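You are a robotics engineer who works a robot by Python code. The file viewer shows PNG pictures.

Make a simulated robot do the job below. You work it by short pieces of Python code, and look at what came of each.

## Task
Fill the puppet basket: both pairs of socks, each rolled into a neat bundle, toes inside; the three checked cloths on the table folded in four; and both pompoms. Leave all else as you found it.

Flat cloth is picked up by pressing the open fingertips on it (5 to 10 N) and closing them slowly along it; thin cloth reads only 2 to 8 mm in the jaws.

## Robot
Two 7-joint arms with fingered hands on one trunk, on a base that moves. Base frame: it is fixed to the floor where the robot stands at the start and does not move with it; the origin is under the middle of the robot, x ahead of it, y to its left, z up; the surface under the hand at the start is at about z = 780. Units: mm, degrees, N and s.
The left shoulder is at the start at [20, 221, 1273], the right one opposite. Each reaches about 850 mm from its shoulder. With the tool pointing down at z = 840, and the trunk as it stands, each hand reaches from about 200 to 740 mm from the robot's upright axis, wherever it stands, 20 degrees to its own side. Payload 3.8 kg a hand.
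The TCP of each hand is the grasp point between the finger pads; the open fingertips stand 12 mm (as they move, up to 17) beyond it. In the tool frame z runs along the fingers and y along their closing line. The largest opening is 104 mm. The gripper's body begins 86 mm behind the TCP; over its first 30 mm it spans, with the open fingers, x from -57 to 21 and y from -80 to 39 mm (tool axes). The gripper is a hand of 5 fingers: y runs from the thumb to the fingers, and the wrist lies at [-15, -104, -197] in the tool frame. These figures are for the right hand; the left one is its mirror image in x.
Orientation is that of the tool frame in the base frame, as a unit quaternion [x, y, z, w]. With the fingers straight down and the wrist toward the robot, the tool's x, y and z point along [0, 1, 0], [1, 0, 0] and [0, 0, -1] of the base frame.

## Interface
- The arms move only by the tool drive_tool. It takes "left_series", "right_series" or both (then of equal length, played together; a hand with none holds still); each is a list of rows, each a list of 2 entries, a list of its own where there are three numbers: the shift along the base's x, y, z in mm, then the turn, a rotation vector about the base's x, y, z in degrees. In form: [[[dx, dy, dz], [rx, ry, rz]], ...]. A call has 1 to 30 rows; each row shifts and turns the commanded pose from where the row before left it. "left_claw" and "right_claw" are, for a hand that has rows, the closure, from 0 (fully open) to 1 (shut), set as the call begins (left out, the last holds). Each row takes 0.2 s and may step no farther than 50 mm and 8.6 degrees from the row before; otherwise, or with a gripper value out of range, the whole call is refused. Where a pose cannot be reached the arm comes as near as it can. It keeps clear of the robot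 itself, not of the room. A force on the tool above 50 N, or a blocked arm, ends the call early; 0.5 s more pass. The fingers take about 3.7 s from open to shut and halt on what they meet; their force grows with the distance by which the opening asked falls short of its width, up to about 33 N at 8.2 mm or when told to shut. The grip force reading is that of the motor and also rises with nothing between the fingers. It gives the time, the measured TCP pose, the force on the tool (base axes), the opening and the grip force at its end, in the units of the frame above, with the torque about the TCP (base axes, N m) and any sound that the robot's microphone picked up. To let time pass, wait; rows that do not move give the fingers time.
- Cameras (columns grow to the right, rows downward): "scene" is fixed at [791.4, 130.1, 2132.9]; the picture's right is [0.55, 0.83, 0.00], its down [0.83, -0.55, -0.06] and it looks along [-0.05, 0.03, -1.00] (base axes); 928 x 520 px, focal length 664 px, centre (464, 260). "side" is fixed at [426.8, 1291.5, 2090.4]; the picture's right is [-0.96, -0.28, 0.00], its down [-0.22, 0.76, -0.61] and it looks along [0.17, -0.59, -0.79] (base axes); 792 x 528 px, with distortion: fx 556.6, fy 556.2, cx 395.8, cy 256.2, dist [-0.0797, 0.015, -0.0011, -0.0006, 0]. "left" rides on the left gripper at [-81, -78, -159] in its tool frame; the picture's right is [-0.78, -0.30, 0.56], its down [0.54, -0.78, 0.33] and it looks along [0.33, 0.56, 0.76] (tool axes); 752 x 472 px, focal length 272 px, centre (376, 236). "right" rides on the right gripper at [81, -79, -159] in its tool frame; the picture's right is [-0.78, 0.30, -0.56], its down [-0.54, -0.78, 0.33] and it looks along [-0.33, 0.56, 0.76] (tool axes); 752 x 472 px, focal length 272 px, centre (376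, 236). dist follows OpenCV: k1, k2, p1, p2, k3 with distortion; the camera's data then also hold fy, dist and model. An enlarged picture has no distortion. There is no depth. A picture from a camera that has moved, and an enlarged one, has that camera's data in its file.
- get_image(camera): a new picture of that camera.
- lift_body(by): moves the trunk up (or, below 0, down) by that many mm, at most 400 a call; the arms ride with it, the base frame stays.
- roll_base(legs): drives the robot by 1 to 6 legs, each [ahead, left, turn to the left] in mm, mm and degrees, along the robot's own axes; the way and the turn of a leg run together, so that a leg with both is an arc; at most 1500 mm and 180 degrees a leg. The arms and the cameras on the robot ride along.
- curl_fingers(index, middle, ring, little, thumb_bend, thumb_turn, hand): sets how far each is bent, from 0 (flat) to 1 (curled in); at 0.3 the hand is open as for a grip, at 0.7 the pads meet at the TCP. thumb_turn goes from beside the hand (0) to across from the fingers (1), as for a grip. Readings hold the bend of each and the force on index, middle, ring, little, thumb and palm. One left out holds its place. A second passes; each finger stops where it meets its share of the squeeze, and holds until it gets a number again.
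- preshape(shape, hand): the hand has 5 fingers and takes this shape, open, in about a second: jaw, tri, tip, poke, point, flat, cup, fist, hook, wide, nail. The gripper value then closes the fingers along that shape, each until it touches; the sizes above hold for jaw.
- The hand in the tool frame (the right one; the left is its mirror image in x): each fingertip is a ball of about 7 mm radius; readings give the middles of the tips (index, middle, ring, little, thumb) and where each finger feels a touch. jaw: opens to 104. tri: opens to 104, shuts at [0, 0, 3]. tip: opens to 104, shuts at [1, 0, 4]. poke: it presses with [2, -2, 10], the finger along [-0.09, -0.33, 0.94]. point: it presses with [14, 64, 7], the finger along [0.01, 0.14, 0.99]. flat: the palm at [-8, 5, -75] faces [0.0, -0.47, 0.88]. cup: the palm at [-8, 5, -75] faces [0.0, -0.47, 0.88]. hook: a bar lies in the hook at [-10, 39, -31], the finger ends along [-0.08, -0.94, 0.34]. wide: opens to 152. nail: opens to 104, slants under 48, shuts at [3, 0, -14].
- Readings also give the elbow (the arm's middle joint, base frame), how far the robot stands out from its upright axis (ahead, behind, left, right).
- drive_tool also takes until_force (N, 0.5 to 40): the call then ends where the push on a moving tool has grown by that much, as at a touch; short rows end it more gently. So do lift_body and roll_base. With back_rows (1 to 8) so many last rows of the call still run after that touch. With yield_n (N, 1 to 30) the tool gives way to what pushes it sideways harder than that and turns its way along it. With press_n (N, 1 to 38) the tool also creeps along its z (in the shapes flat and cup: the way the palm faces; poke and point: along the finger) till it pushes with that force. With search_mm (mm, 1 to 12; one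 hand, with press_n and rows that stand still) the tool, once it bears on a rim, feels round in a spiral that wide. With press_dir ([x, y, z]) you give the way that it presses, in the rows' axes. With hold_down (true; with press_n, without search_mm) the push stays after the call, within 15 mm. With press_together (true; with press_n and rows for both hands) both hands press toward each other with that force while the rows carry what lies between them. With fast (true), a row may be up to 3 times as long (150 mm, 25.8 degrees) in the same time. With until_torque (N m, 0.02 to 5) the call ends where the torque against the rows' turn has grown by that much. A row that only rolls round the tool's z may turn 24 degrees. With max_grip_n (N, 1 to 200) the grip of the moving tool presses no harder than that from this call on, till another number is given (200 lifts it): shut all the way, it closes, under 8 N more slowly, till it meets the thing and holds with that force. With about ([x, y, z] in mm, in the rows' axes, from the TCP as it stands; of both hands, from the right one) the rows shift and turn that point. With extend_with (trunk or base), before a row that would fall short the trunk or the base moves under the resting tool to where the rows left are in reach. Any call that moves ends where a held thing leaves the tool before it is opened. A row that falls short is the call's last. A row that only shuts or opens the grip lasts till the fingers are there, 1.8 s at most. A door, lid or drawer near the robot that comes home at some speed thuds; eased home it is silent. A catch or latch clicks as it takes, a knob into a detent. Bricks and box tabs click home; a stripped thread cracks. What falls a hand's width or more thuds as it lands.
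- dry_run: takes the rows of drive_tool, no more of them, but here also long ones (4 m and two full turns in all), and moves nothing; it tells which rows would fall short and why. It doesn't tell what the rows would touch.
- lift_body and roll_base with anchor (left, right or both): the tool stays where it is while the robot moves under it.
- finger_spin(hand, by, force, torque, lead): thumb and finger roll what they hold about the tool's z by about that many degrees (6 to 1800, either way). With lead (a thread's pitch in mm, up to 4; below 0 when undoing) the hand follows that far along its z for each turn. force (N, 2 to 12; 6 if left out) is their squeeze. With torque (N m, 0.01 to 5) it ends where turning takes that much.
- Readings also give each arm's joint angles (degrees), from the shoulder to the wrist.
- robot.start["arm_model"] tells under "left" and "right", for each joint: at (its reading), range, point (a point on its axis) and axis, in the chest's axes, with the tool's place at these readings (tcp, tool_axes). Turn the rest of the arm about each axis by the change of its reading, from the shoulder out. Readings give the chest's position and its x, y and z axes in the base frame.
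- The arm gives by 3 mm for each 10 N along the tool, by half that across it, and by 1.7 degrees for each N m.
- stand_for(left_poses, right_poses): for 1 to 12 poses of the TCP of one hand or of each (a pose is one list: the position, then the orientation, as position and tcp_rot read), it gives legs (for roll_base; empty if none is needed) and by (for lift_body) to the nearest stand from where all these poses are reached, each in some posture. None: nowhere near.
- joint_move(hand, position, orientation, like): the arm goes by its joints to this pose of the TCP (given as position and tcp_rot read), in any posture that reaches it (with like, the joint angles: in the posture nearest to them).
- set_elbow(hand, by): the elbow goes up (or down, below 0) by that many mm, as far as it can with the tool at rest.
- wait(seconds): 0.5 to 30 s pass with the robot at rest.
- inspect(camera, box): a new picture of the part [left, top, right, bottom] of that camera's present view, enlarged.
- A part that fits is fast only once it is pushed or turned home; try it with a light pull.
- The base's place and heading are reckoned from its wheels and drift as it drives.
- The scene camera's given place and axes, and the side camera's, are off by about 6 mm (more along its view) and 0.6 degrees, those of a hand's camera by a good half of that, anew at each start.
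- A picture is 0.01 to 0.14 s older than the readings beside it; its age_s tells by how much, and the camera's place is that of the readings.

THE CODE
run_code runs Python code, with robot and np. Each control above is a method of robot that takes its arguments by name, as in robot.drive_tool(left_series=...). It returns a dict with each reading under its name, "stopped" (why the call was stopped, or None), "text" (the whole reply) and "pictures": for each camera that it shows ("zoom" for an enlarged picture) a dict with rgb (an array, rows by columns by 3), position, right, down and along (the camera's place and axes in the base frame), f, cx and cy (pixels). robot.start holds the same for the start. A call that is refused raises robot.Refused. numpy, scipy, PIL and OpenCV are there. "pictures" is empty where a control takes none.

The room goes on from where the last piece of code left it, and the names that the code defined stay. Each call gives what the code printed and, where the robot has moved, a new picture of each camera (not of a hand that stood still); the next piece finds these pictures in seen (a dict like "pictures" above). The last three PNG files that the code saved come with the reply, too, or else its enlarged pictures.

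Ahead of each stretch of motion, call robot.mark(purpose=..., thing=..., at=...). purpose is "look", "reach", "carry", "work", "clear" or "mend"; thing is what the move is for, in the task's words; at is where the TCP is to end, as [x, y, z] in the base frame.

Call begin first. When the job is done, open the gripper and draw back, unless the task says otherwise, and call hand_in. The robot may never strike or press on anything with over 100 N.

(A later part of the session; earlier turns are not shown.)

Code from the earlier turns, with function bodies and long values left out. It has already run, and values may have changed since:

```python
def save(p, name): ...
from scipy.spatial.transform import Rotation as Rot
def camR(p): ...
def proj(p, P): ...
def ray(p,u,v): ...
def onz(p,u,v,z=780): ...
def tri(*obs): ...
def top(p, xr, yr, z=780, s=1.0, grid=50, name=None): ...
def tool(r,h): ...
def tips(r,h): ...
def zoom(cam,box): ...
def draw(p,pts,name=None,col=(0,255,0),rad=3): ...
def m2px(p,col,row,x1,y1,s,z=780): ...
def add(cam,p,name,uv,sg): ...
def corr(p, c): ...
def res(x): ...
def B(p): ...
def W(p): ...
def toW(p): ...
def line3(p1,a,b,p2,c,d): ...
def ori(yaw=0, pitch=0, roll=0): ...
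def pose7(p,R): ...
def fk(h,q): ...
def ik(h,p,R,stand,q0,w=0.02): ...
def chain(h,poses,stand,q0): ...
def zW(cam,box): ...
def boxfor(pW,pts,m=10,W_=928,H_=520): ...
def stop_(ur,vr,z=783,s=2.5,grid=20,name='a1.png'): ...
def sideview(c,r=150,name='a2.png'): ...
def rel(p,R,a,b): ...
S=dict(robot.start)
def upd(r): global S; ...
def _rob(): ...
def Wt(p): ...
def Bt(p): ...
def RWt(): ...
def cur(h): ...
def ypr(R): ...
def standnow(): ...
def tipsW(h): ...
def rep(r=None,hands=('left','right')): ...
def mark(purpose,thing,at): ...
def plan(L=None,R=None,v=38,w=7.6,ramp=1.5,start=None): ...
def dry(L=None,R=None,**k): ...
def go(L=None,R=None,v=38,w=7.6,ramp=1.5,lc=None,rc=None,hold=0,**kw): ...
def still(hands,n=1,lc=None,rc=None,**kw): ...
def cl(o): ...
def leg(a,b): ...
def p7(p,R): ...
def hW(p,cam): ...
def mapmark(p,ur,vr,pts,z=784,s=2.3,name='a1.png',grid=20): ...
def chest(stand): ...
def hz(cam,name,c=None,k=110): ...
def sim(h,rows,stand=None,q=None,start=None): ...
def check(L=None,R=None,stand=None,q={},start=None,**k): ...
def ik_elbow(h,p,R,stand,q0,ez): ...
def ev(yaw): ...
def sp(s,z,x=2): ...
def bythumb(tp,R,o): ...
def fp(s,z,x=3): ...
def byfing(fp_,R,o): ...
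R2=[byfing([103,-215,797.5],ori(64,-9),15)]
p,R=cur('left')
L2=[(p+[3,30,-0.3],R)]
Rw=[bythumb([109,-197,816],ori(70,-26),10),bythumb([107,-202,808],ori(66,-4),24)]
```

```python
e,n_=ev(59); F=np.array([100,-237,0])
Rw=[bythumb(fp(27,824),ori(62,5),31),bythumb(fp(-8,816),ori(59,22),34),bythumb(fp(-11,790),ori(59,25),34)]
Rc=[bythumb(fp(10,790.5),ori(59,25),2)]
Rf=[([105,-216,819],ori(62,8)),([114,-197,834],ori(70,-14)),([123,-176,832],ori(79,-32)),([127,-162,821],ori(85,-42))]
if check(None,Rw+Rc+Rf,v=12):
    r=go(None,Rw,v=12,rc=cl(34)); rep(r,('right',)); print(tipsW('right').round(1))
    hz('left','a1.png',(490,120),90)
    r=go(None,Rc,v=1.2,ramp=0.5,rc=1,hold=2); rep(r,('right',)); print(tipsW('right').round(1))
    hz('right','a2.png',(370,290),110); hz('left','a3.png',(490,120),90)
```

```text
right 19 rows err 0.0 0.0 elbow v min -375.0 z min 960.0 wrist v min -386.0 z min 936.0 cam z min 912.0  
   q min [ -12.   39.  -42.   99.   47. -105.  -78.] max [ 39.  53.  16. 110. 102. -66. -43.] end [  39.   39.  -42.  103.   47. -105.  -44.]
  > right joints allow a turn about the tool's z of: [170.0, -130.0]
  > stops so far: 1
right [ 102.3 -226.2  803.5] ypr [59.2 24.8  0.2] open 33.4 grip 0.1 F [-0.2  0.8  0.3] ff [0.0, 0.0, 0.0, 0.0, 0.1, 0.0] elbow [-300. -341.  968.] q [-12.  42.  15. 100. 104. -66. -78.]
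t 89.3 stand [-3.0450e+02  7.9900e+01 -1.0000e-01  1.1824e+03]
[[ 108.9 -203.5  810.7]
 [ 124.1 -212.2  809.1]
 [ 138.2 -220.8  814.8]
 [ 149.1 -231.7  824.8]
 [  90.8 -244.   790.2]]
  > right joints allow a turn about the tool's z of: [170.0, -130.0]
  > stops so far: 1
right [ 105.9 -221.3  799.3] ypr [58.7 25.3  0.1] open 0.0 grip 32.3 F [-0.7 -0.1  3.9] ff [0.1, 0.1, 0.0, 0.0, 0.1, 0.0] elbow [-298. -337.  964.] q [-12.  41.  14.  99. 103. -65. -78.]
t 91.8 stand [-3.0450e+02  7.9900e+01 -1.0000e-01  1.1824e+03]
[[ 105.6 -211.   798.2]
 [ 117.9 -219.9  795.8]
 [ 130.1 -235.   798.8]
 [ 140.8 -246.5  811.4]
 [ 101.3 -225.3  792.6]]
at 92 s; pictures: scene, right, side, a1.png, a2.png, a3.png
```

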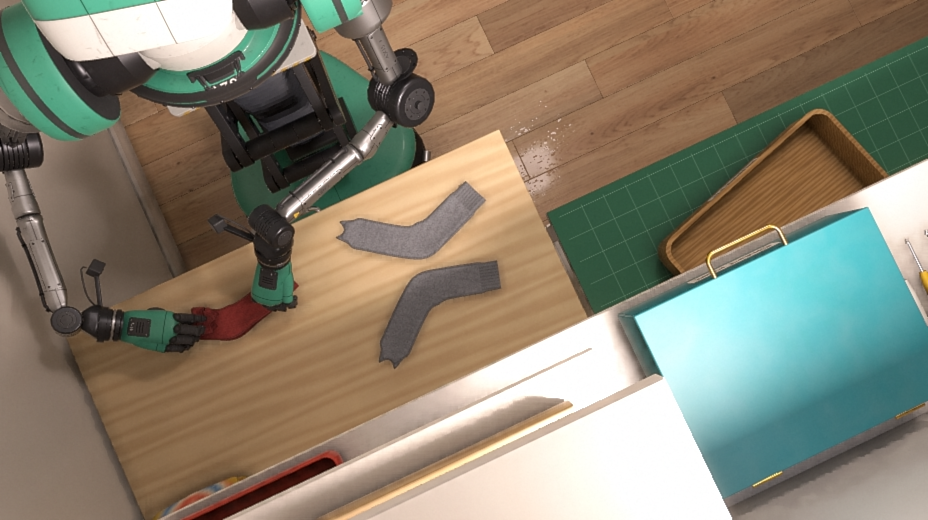

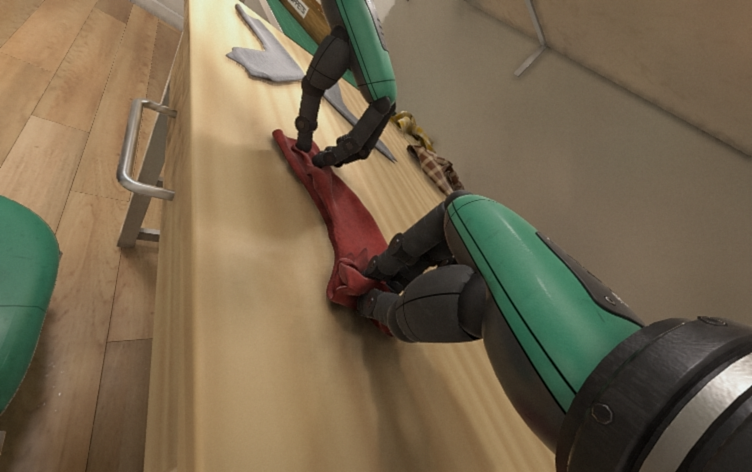

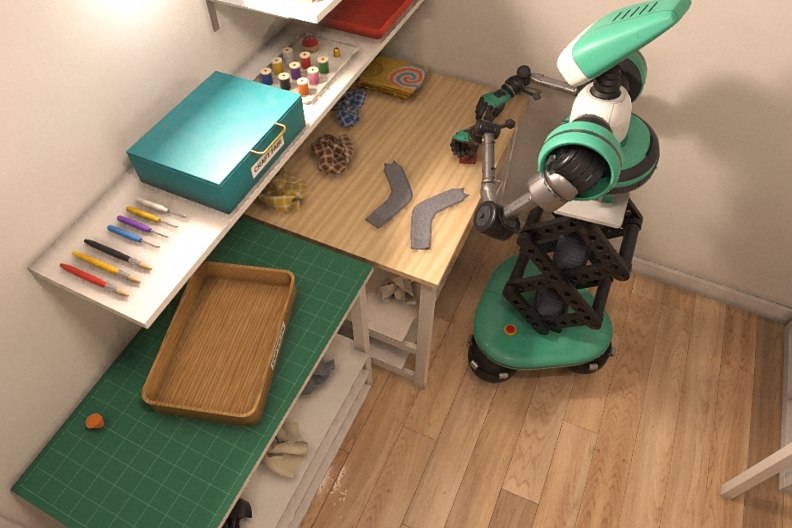

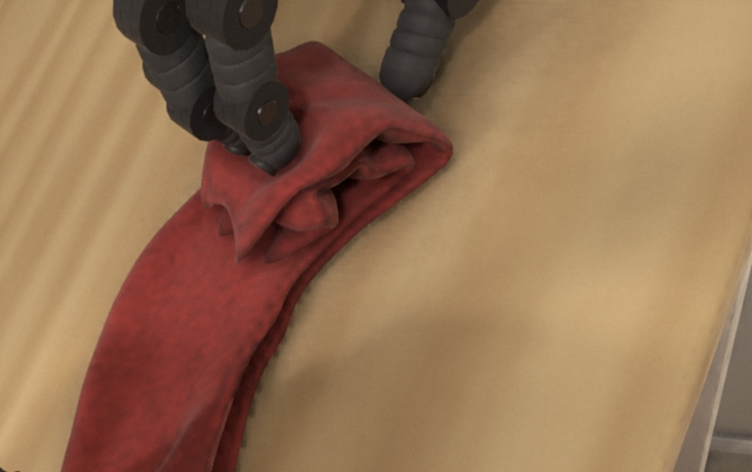

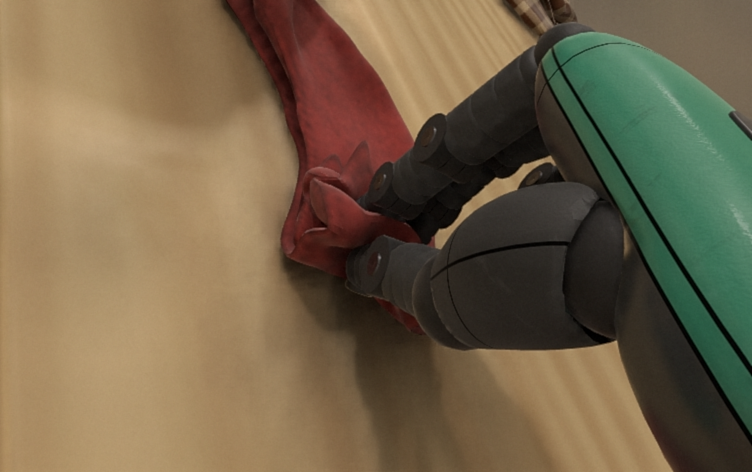

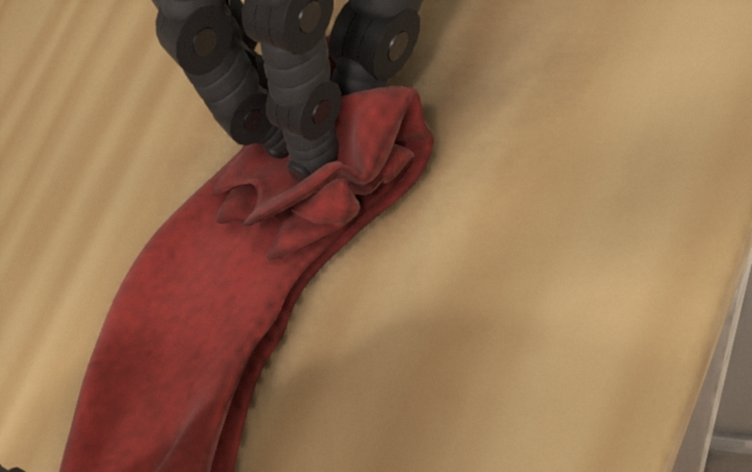

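```python
Rf=[([106,-217,820],ori(61,6)),([114,-200,838],ori(68,-20)),([121,-180,836],ori(76,-38))]
r=go(None,Rf,v=12,w=6.5); rep(r,('right',)); print(tipsW('right').round(1))
hz('right','a2.png',(370,290),110); hz('left','a3.png',(480,140),90);
```

```text
> right joints allow a turn about the tool's z of: [80.0, -150.0]
  > stops so far: 1
right [ 121.8 -179.7  833.5] ypr [ 76.  -38.3   0. ] open 0.0 grip 32.6 F [ 0.3 -0.4  0.4] ff [0.0, 0.0, 0.0, 0.1, 0.0, 0.1] elbow [-120. -331. 1004.] q [  39.   44.  -39.  105.   54. -103.  -37.]
t 97.0 stand [-3.0450e+02  7.9900e+01 -1.0000e-01  1.1824e+03]
[[ 116.4 -176.   825.9]
 [ 133.4 -182.8  828.5]
 [ 148.8 -186.4  832.5]
 [ 165.7 -181.   841.9]
 [ 118.  -187.6  835.7]]
at 97 s; pictures: scene, right, side, a2.png, a3.png
```

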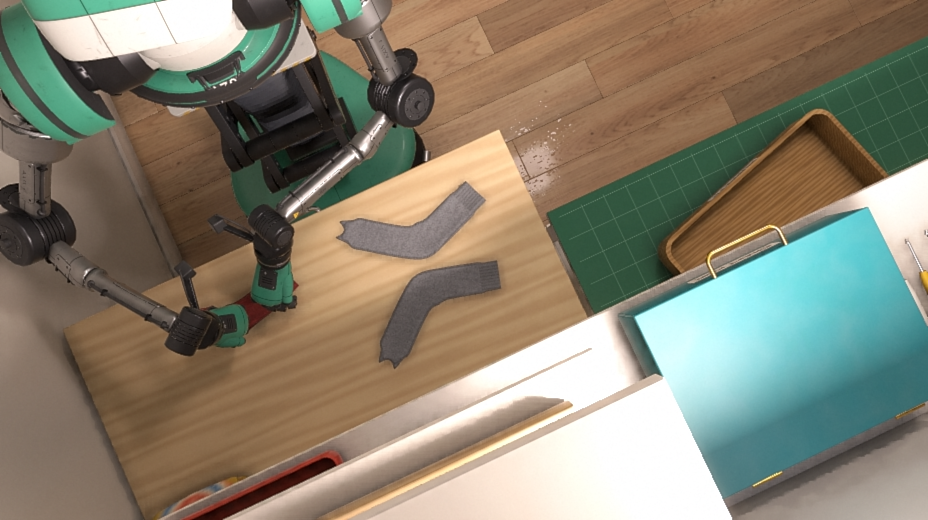

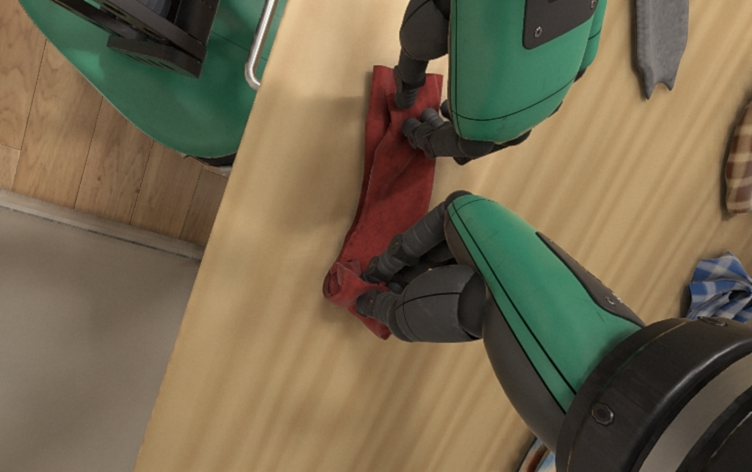

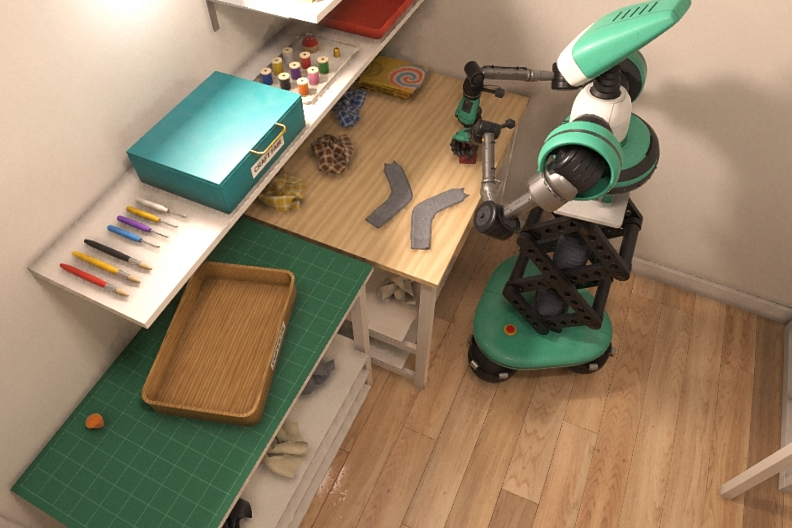

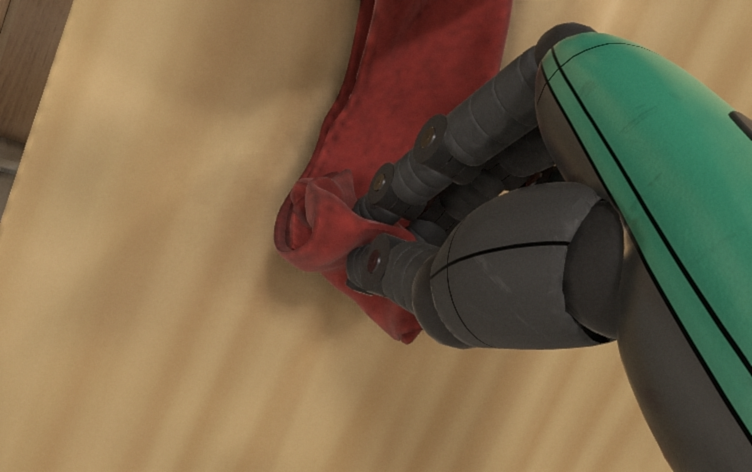

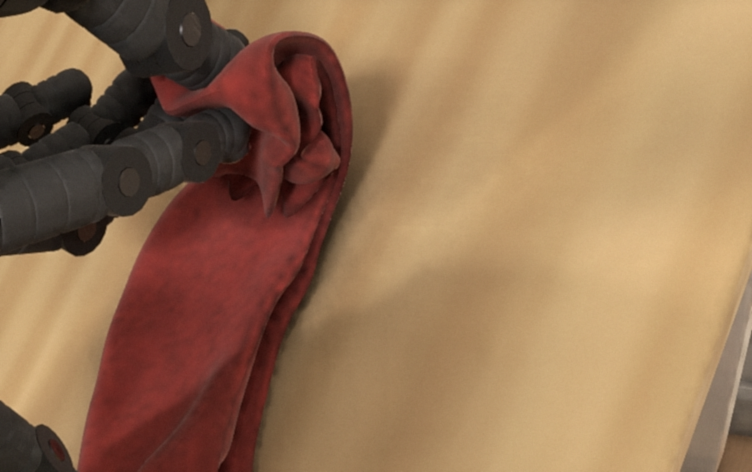

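```python
Rf=[([124,-172,825],ori(80,-44)),([128,-150,818],ori(88,-47))]
r=go(None,Rf,v=7,w=5); rep(r,('right',)); print(tipsW('right').round(1))
hz('right','a2.png',(370,290),110); hz('left','a3.png',(470,160),90);
```

```text
> right joints allow a turn about the tool's z of: [50.0, -130.0]
  > stops so far: 1
right [ 129.8 -160.1  818.5] ypr [ 87.6 -45.1   0.5] open 0.0 grip 33.1 F [  5.5 -22.4   5.1] ff [0.0, 0.0, 0.1, 0.1, 0.1, 0.1] elbow [-100. -307.  999.] q [  43.   39.  -48.  102.   47. -105.  -44.]
t 99.4 stand [-3.0450e+02  7.9900e+01 -1.0000e-01  1.1825e+03]
[[ 123.7 -158.4  810.8]
 [ 141.4 -161.4  814. ]
 [ 157.5 -161.5  817.4]
 [ 173.2 -151.8  825.5]
 [ 127.6 -168.3  821.7]]
at 100 s; pictures: scene, right, left, side, a2.png, a3.png
```

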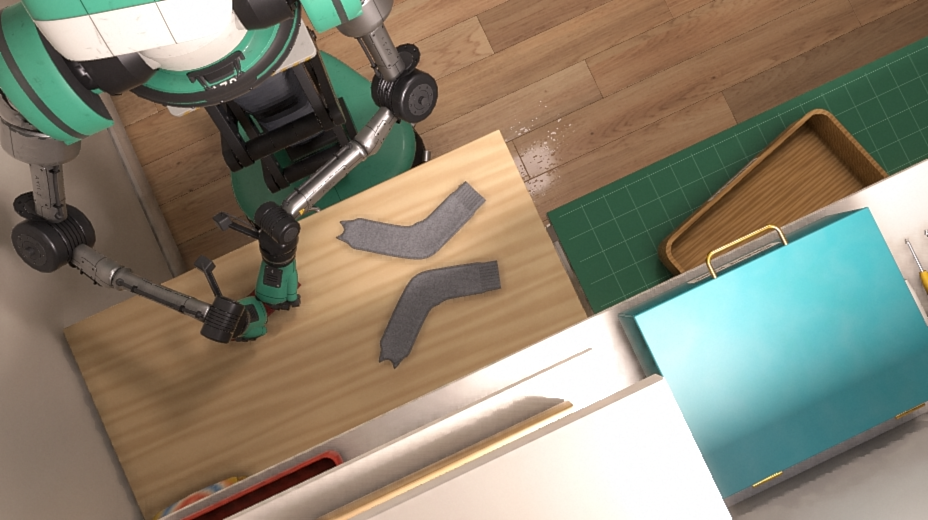

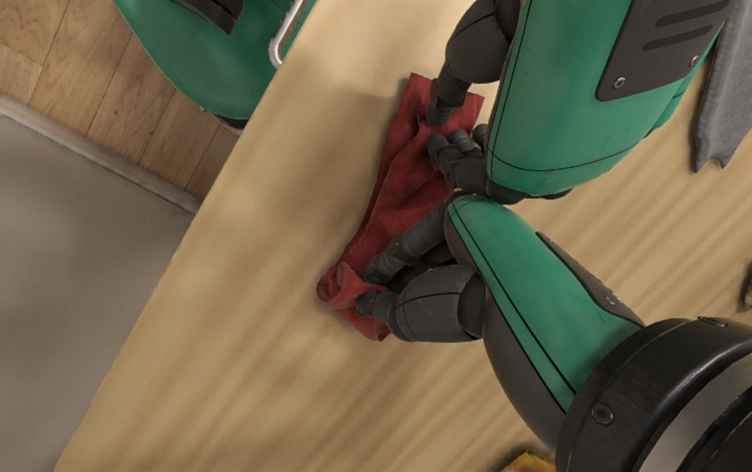

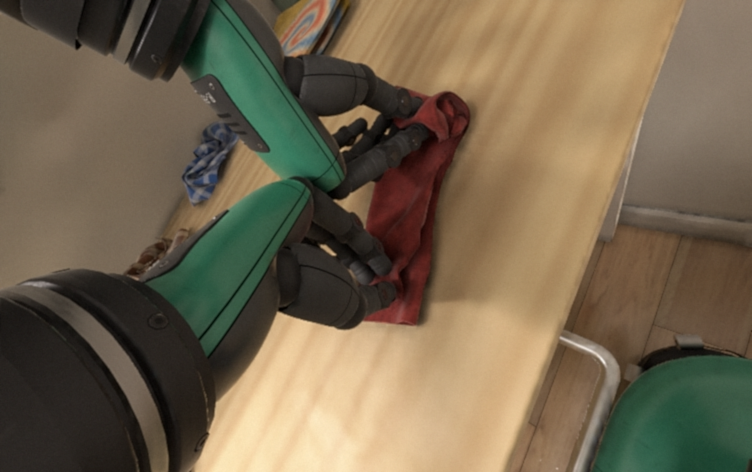

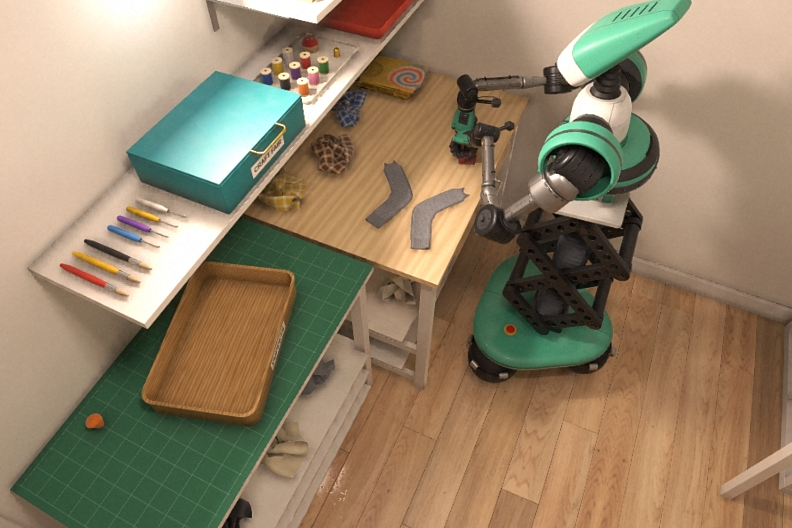

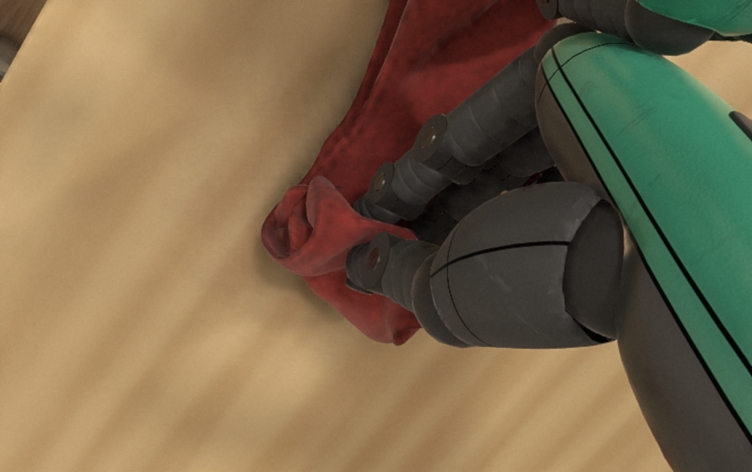

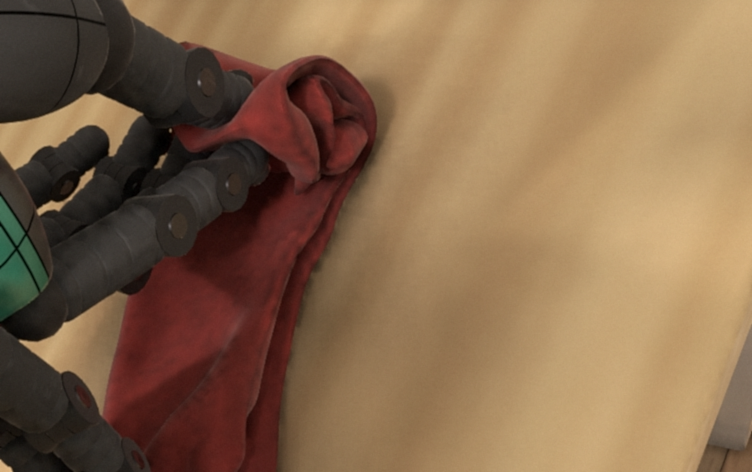

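```python
mark('mend','left hand clear of the right hand',[112,10,840])
p,R=cur('left')
r=go([(p+[0,10,16],R),([112,10,840],ori(-48))],None,v=20); rep(r); print(tipsW('right').round(1))
def spheres(h,p,R,o):
    k=np.clip(o/104,0,1); yt=o/2+7.5; L=[]
    for x in (6,-11,-28,-43):
        L+=[(x*1.15+2,29,-88,13),(x,34+12*k,-64,11),(x,38+24*k,-42,11),(x,(38+24*k+yt)/2+3,-18,10),(x,yt,3,8)]
    L+=[(3,5,-112,22),(-33,5,-112,22),(-15,-30,-135,36),(-15,-65,-165,38),(-15,-104,-197,56),(5,-48,-98,21),(0,-45-15*k,-58,16),(0,-yt/2-20-12*k,-25,11),(0,-yt,3,8),(81,-79,-159,24),(45,-85,-165,14)]
    L=np.array(L,float)
    if h=='left': L[:,0]*=-1
    return p+R.apply(L[:,:3]),L[:,3]
def gap(a,b,oL=None,oR=None):
    A,ra=spheres('left',*a,S['left_opening'] if oL is None else oL); Bq,rb=spheres('right',*b,S['right_opening'] if oR is None else oR)
    return (np.linalg.norm(A[:,None]-Bq[None],axis=2)-ra[:,None]-rb[None]).min()
print('model gap at the touch',gap((p,R),(np.array([129.8,-160.1,818.5]),ori(87.6,-45.1)),6,0).round(1))
def track(h,rows,start=None):
    p,R=start or cur(h); out=[]
    for dp,dr in rows:
        p=p+RWt().apply(dp); R=Rot.from_rotvec(np.radians(RWt().apply(dr)))*R; out.append((p,R))
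    return out
def check(L=None,R=None,stand=None,q={},start=None,oL=None,oR=None,**k):
    rows=plan(L,R,start=start,**k); ok=True; n=len(next(iter(rows.values())))
    st_=lambda h: start[h] if start and h in start else cur(h)
    for h,x in rows.items():
        o=sim(h,x,stand,q.get(h),st_(h)); E,Wr,C=o[:,9:12],o[:,12:15],o[:,15:18]
        shelf=((Wr[:,0]>376-70)&(Wr[:,2]>1180-80)&(Wr[:,1]<1150)).any()
        low=((E[:,0]>-70)&(E[:,2]<780+75)).any() or ((Wr[:,0]>-60)&(Wr[:,2]<780+60)).any()
        print(h,len(x),'rows err',o[:,7].max().round(1),o[:,8].max().round(1),'elbow v min',E[:,1].min().round(),'z min',E[:,2].min().round(),'wrist v min',Wr[:,1].min().round(),'z min',Wr[:,2].min().round(),'cam z min',C[:,2].min().round(),'SHELF!' if shelf else '','LOW!' if low else '','\n   q min',o[:,:7].min(0).round(),'max',o[:,:7].max(0).round(),'end',o[-1,:7].round())
        ok&=E[:,1].min()>-408 and Wr[:,1].min()>-435 and not shelf and not low
    tr={h:(track(h,rows[h],st_(h)) if h in rows else [st_(h)]*n) for h in('left','right')}
    g=min(gap(a,b,oL,oR) for a,b in zip(tr['left'],tr['right'])); print('hand gap',round(g))
    return ok and g>12
hz('right','a2.png',(370,290),110); hz('left','a3.png',(450,130),80);
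```

```text
> left joints allow a turn about the tool's z of: [130.0, -80.0]
  > stops so far: 1
left [111.1   4.8 839.7] ypr [-48.4  -1.5   1. ] open 4.2 grip 0.0 F [ 0.6 -0.3  0. ] ff [0.0, 0.1, 0.0, 0.1, 0.0, 0.0] elbow [-84. 374. 955.] q [ 41.  19. -59. 110.  30. -76.  19.]
right [ 128.1 -150.5  818.1] ypr [ 88.3 -47.    0.1] open 0.0 grip 33.9 F [ 0.  -0.2  0.7] ff [0.0, 0.0, 0.0, 0.0, 0.0, 0.0] elbow [ -95. -300.  997.] q [  44.   38.  -50.  102.   45. -106.  -43.]
t 101.3 stand [-3.0450e+02  7.9900e+01 -1.0000e-01  1.1825e+03]
[[ 122.  -149.2  810.3]
 [ 139.7 -151.8  813.7]
 [ 155.8 -151.6  817.1]
 [ 171.3 -141.4  825. ]
 [ 126.  -158.6  821.6]]
model gap at the touch -17.0
at 102 s; pictures: scene, right, left, side, a2.png, a3.png
```

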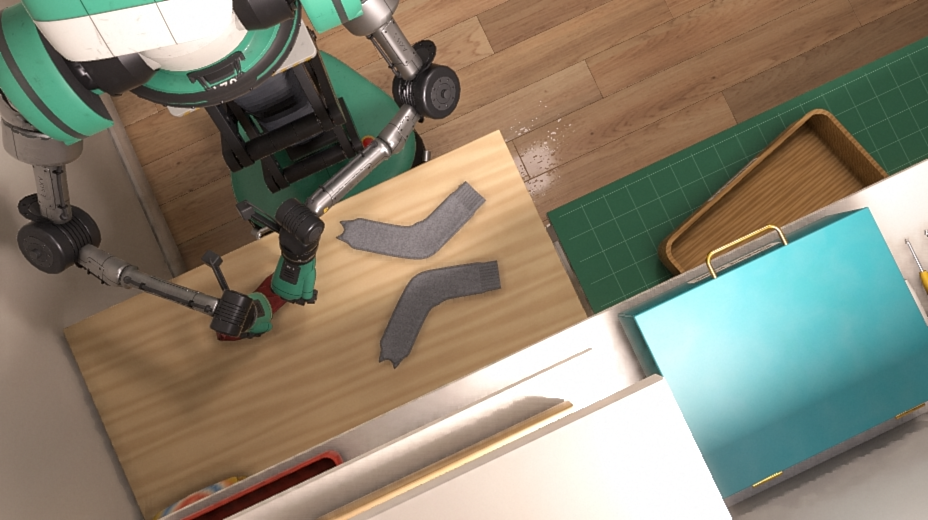

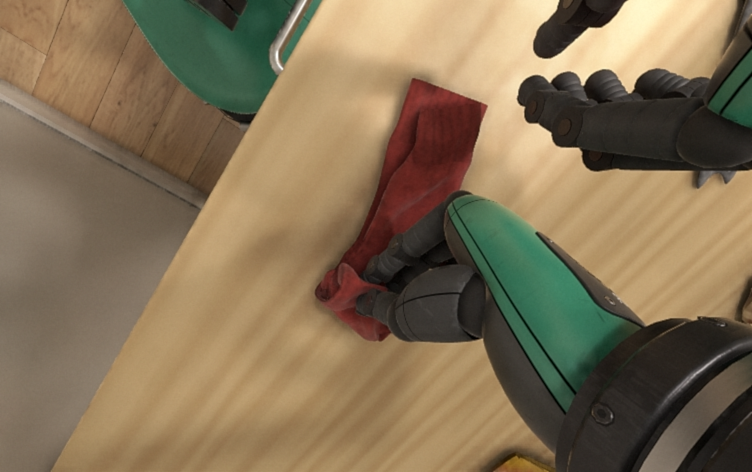

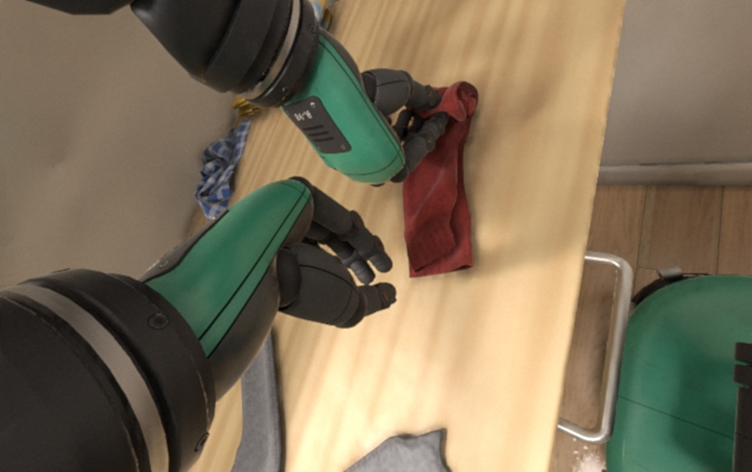

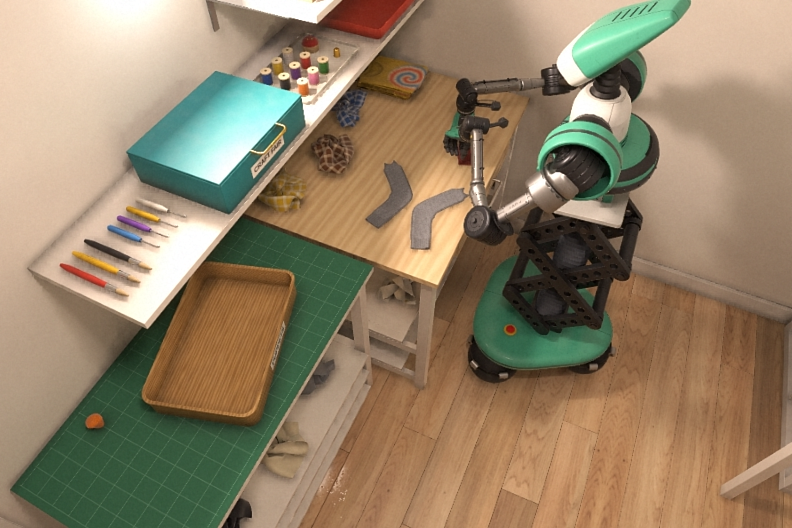

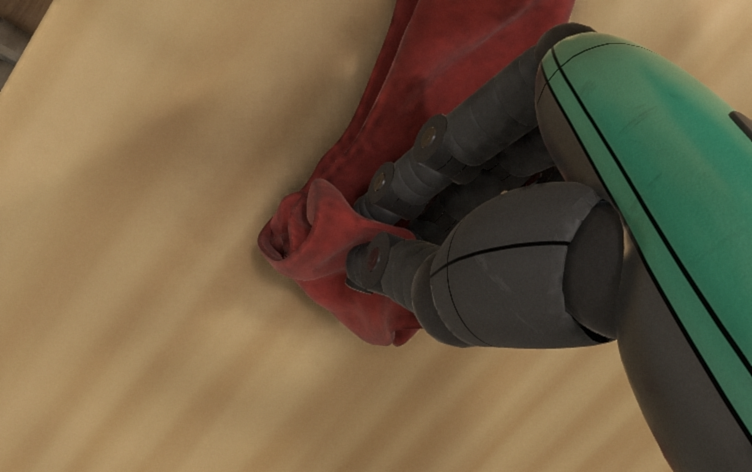

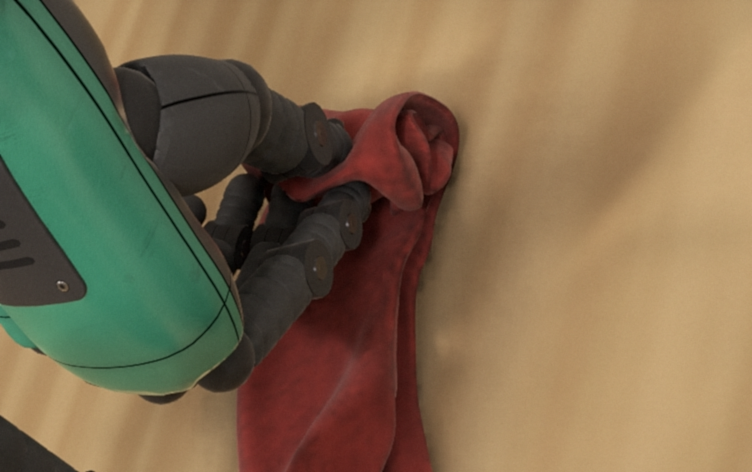

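```python
Rw=[bythumb([127,-150,819],ori(90,-40),3),bythumb([127,-143,817],ori(92,-24),13),bythumb([127,-138,811],ori(94,-3),26)]
Lw=[([114,25,843],ori(-48)),([118,45,846],ori(-48)),([120,55,848],ori(-48))]
if check(Lw,Rw,v=[14,12,12],w=7,oR=15):
    mark('work','roll the red socks',Rw[-1][0])
    r=go(Lw,Rw,v=[14,12,12],w=7,ramp=0.5,rc=cl(28)); rep(r,('right',)); print(tipsW('right').round(1))
    pr=hz('right','a1.png',(370,290),110); pl=hz('left','a2.png',(440,120),70)
    mapmark(pr,(60,200),(-220,-60),tipsW('right'),z=795,s=5.5,name='a3.png',grid=10)
```

```text
left 9 rows err 0.0 0.0 elbow v min 378.0 z min 955.0 wrist v min 92.0 z min 1040.0 cam z min 1000.0   
   q min [ 39.  20. -59. 111.  30. -75.  15.] max [ 41.  28. -54. 115.  35. -73.  18.] end [ 39.  28. -54. 115.  35. -73.  15.]
right 9 rows err 0.0 0.0 elbow v min -334.0 z min 984.0 wrist v min -210.0 z min 1015.0 cam z min 976.0   
   q min [  28.   38.  -50.  100.   46. -105.  -67.] max [ 44.  44. -27. 105.  80. -85. -43.] end [ 28.  44. -27. 100.  80. -85. -67.]
hand gap 8
at 102 s; pictures: none, as the robot has not moved
```

```python
mark('work','roll the red socks',Rw[-1][0])
r=go(Lw,Rw,v=[14,12,12],w=7,ramp=0.5,rc=cl(28)); rep(r,('right',)); print(tipsW('right').round(1))
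pr=hz('right','a1.png',(370,290),110); pl=hz('left','a2.png',(440,120),70)
mapmark(pr,(60,200),(-220,-60),tipsW('right'),z=795,s=5.5,name='a3.png',grid=10)
```

```text
> left joints allow a turn about the tool's z of: [190.0, -80.0]
  > right joints allow a turn about the tool's z of: [180.0, -140.0]
  > stops so far: 1
right [ 125.7 -117.8  812.9] ypr [93.9 -2.9 -0.1] open 28.1 grip 0.0 F [0.  0.  0.4] ff [0.0, 0.1, 0.0, 0.0, 0.1, 0.0] elbow [-156. -337.  988.] q [ 28.  45. -27. 100.  81. -85. -67.]
t 103.5 stand [-3.0450e+02  7.9900e+01 -1.0000e-01  1.1834e+03]
[[ 118.2  -97.8  807.9]
 [ 134.8  -95.   807.3]
 [ 152.   -94.5  811.9]
 [ 166.4  -92.   824.2]
 [ 127.  -140.2  811.9]]
at 104 s; pictures: scene, right, left, side, a1.png, a2.png, a3.png
```

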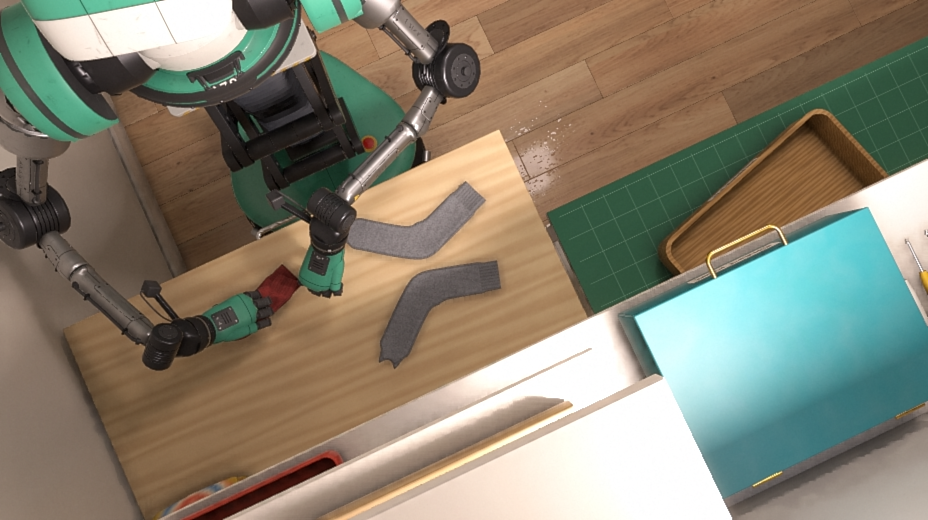

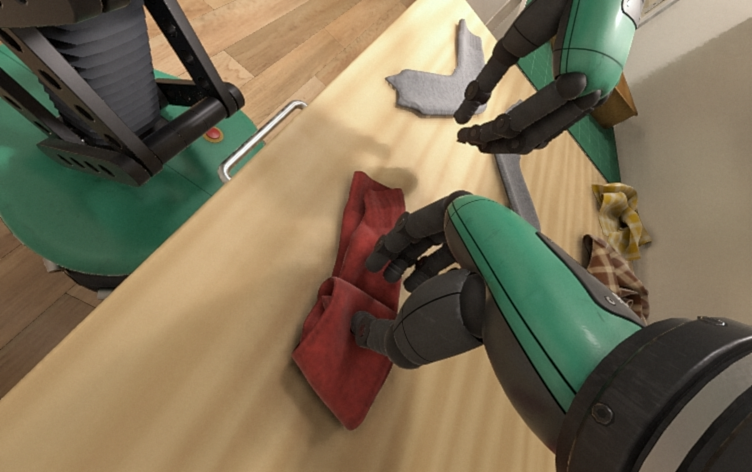

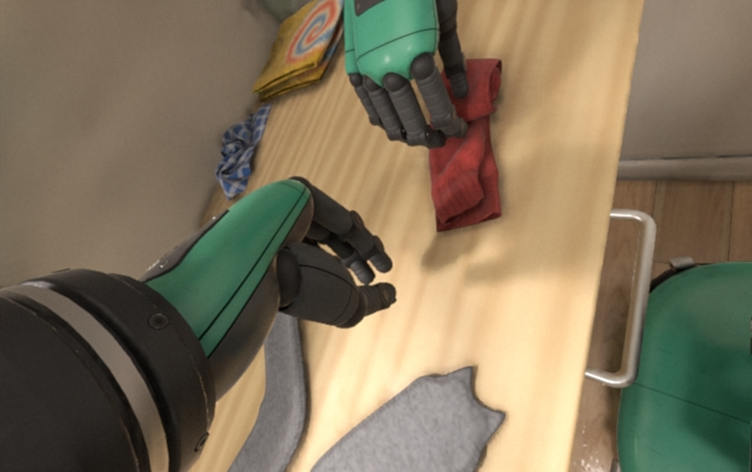

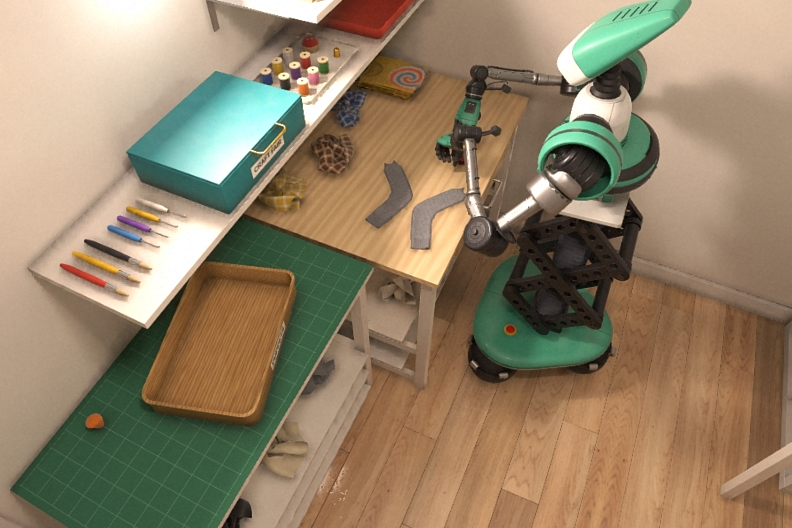

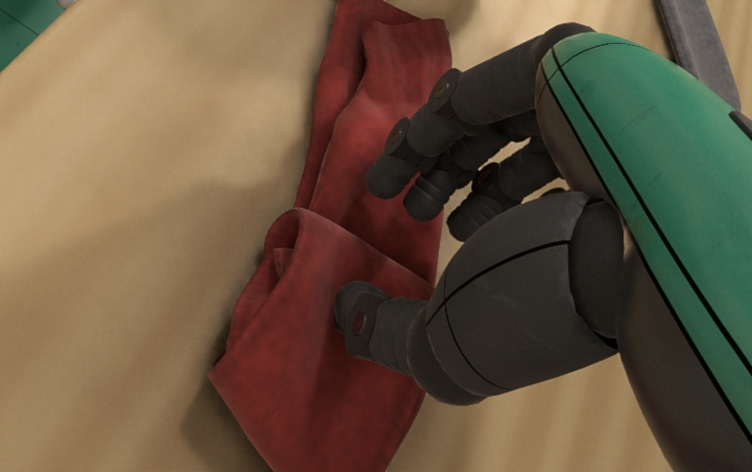

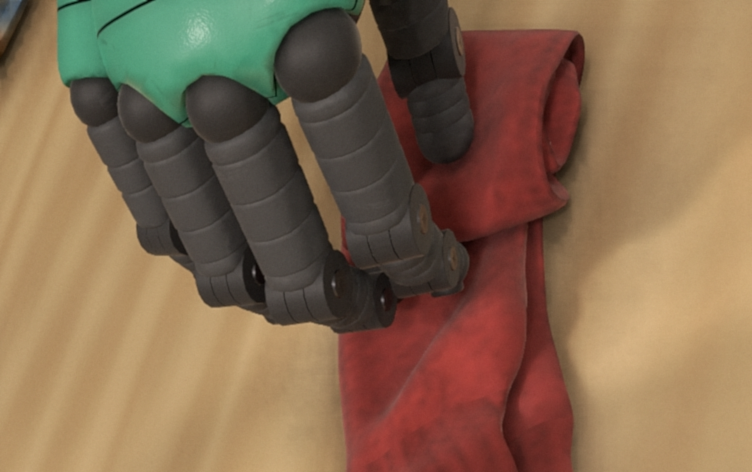

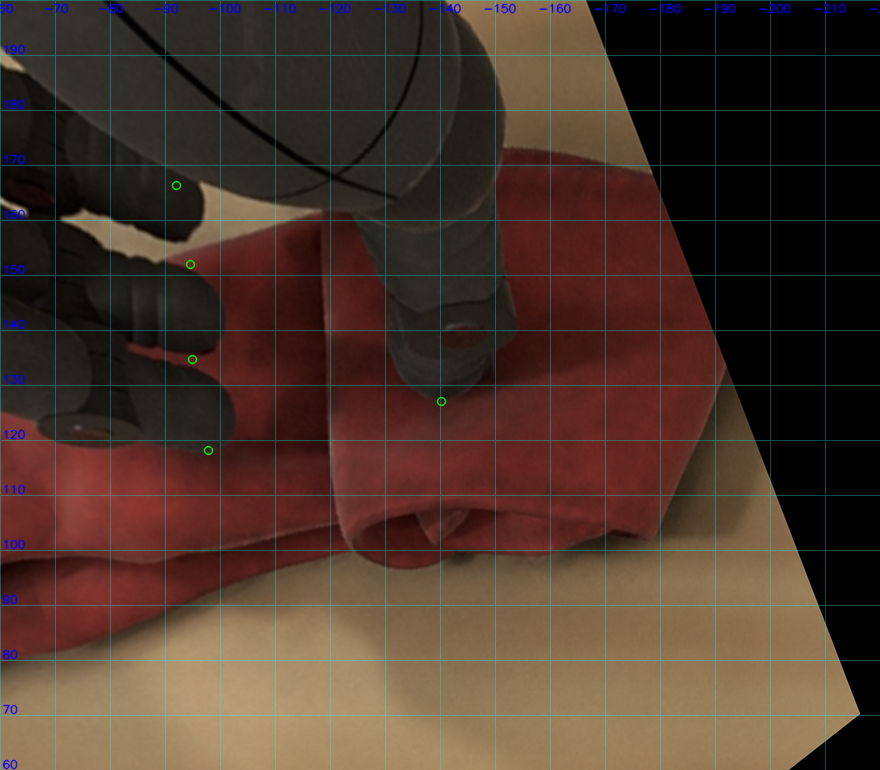

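```python
Rw=[bythumb([127,-140,812],ori(91,-14),22),bythumb([127,-141,810],ori(90,-22),10),bythumb([127,-141,810],ori(90,-24),1)]
if check(None,Rw,v=10,w=4):
    r=go(None,Rw,v=3,w=4,ramp=0.5,rc=1,hold=2); rep(r,('right',)); print(tipsW('right').round(1))
    pr=hz('right','a1.png',(370,290),110); pl=hz('left','a2.png',(440,120),70)
```

```text
right 7 rows err 0.0 0.0 elbow v min -336.0 z min 987.0 wrist v min -207.0 z min 1017.0 cam z min 977.0   
   q min [ 28.  43. -38. 100.  62. -92. -66.] max [ 35.  45. -28. 104.  79. -85. -52.] end [ 35.  43. -38. 104.  62. -92. -52.]
hand gap 67
  > right joints allow a turn about the tool's z of: [150.0, -130.0]
  > stops so far: 1
right [ 127.1 -132.3  809.4] ypr [ 89.9 -23.9   0.3] open 0.0 grip 33.4 F [0.3 0.  0.3] ff [0.0, 0.0, 0.1, 0.0, 0.1, 0.0] elbow [-130. -327.  994.] q [ 35.  43. -38. 104.  62. -92. -51.]
t 105.6 stand [-3.0450e+02  7.9900e+01 -1.0000e-01  1.1834e+03]
[[ 120.3 -132.1  805.3]
 [ 139.2 -131.7  805.3]
 [ 154.1 -132.4  809.9]
 [ 169.7 -126.6  820. ]
 [ 129.3 -127.8  807. ]]
at 106 s; pictures: scene, right, side, a1.png, a2.png
```

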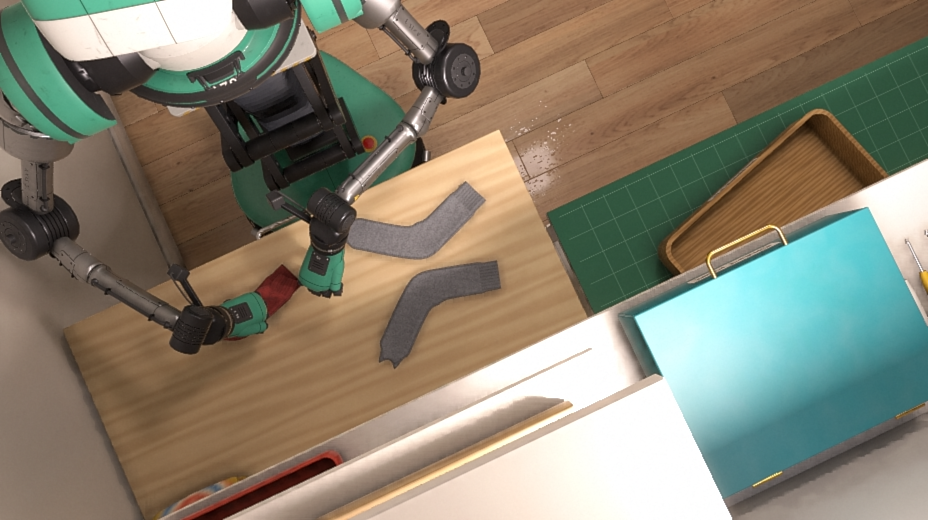

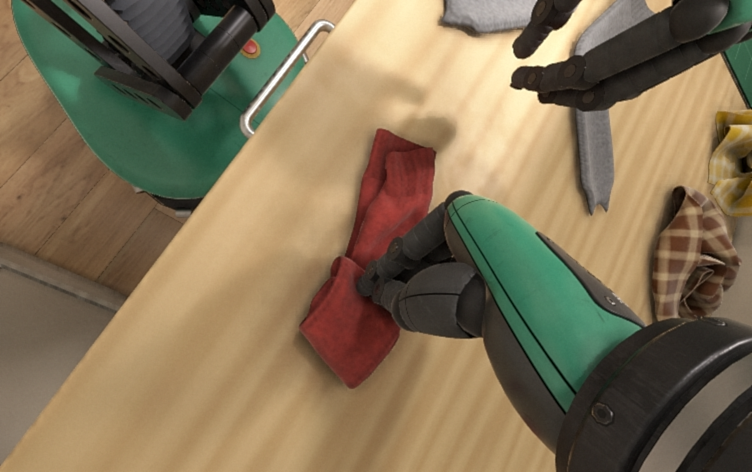

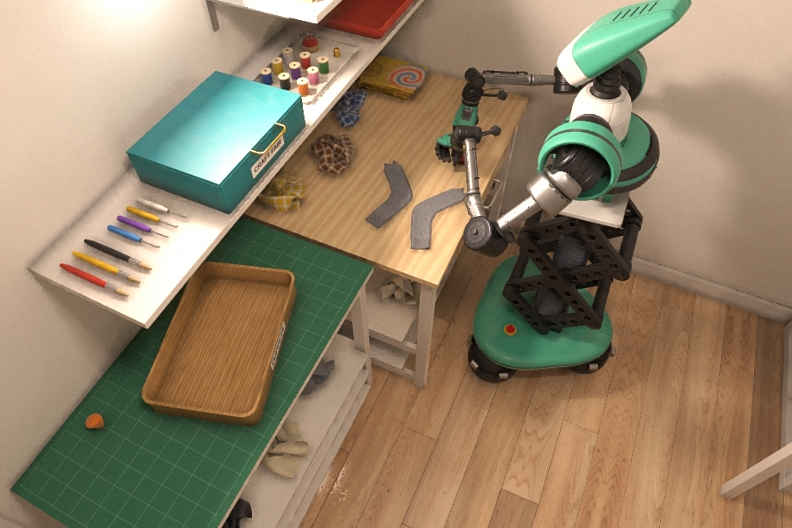

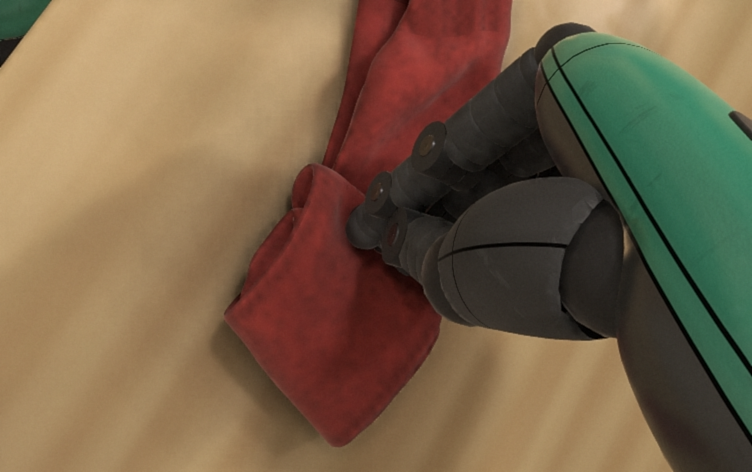

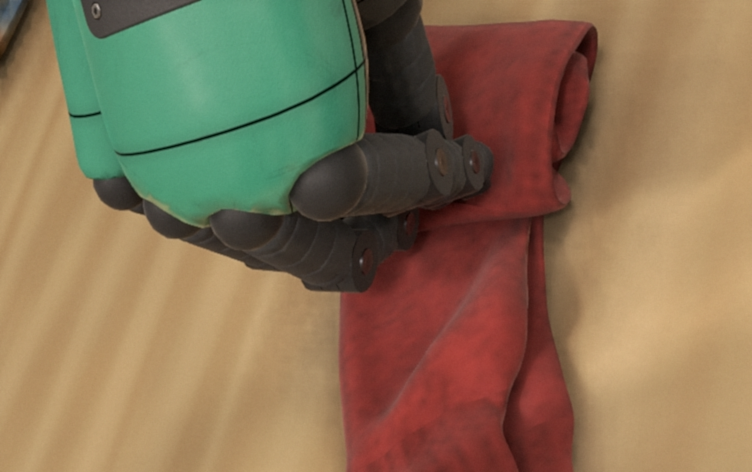

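```python
pr=hz('right','a1.png',(370,240),150); pl=hz('left','a2.png',(450,150),100)
stop_((50,190),(-230,10),z=790,s=4.2,grid=10,name='a3.png');
for yl,pt in((-40,1),(-25,1),(-25,15),(-50,20),(-70,25),(-10,10)):
    print(yl,pt,[round(gap((np.array([105,-42,797.]),ori(yl,pt)),(np.array([128,v_,803.]),ori(90,pp)),6,o))for v_,pp,o in((-122,-8,24),(-134,-12,0))])
```

```text
-40 1 [-14, -5]
-25 1 [-13, 1]
-25 15 [-4, 9]
-50 20 [-5, 5]
-70 25 [0, 10]
-10 10 [-1, 9]
at 109 s; pictures: a1.png, a2.png, a3.png
```

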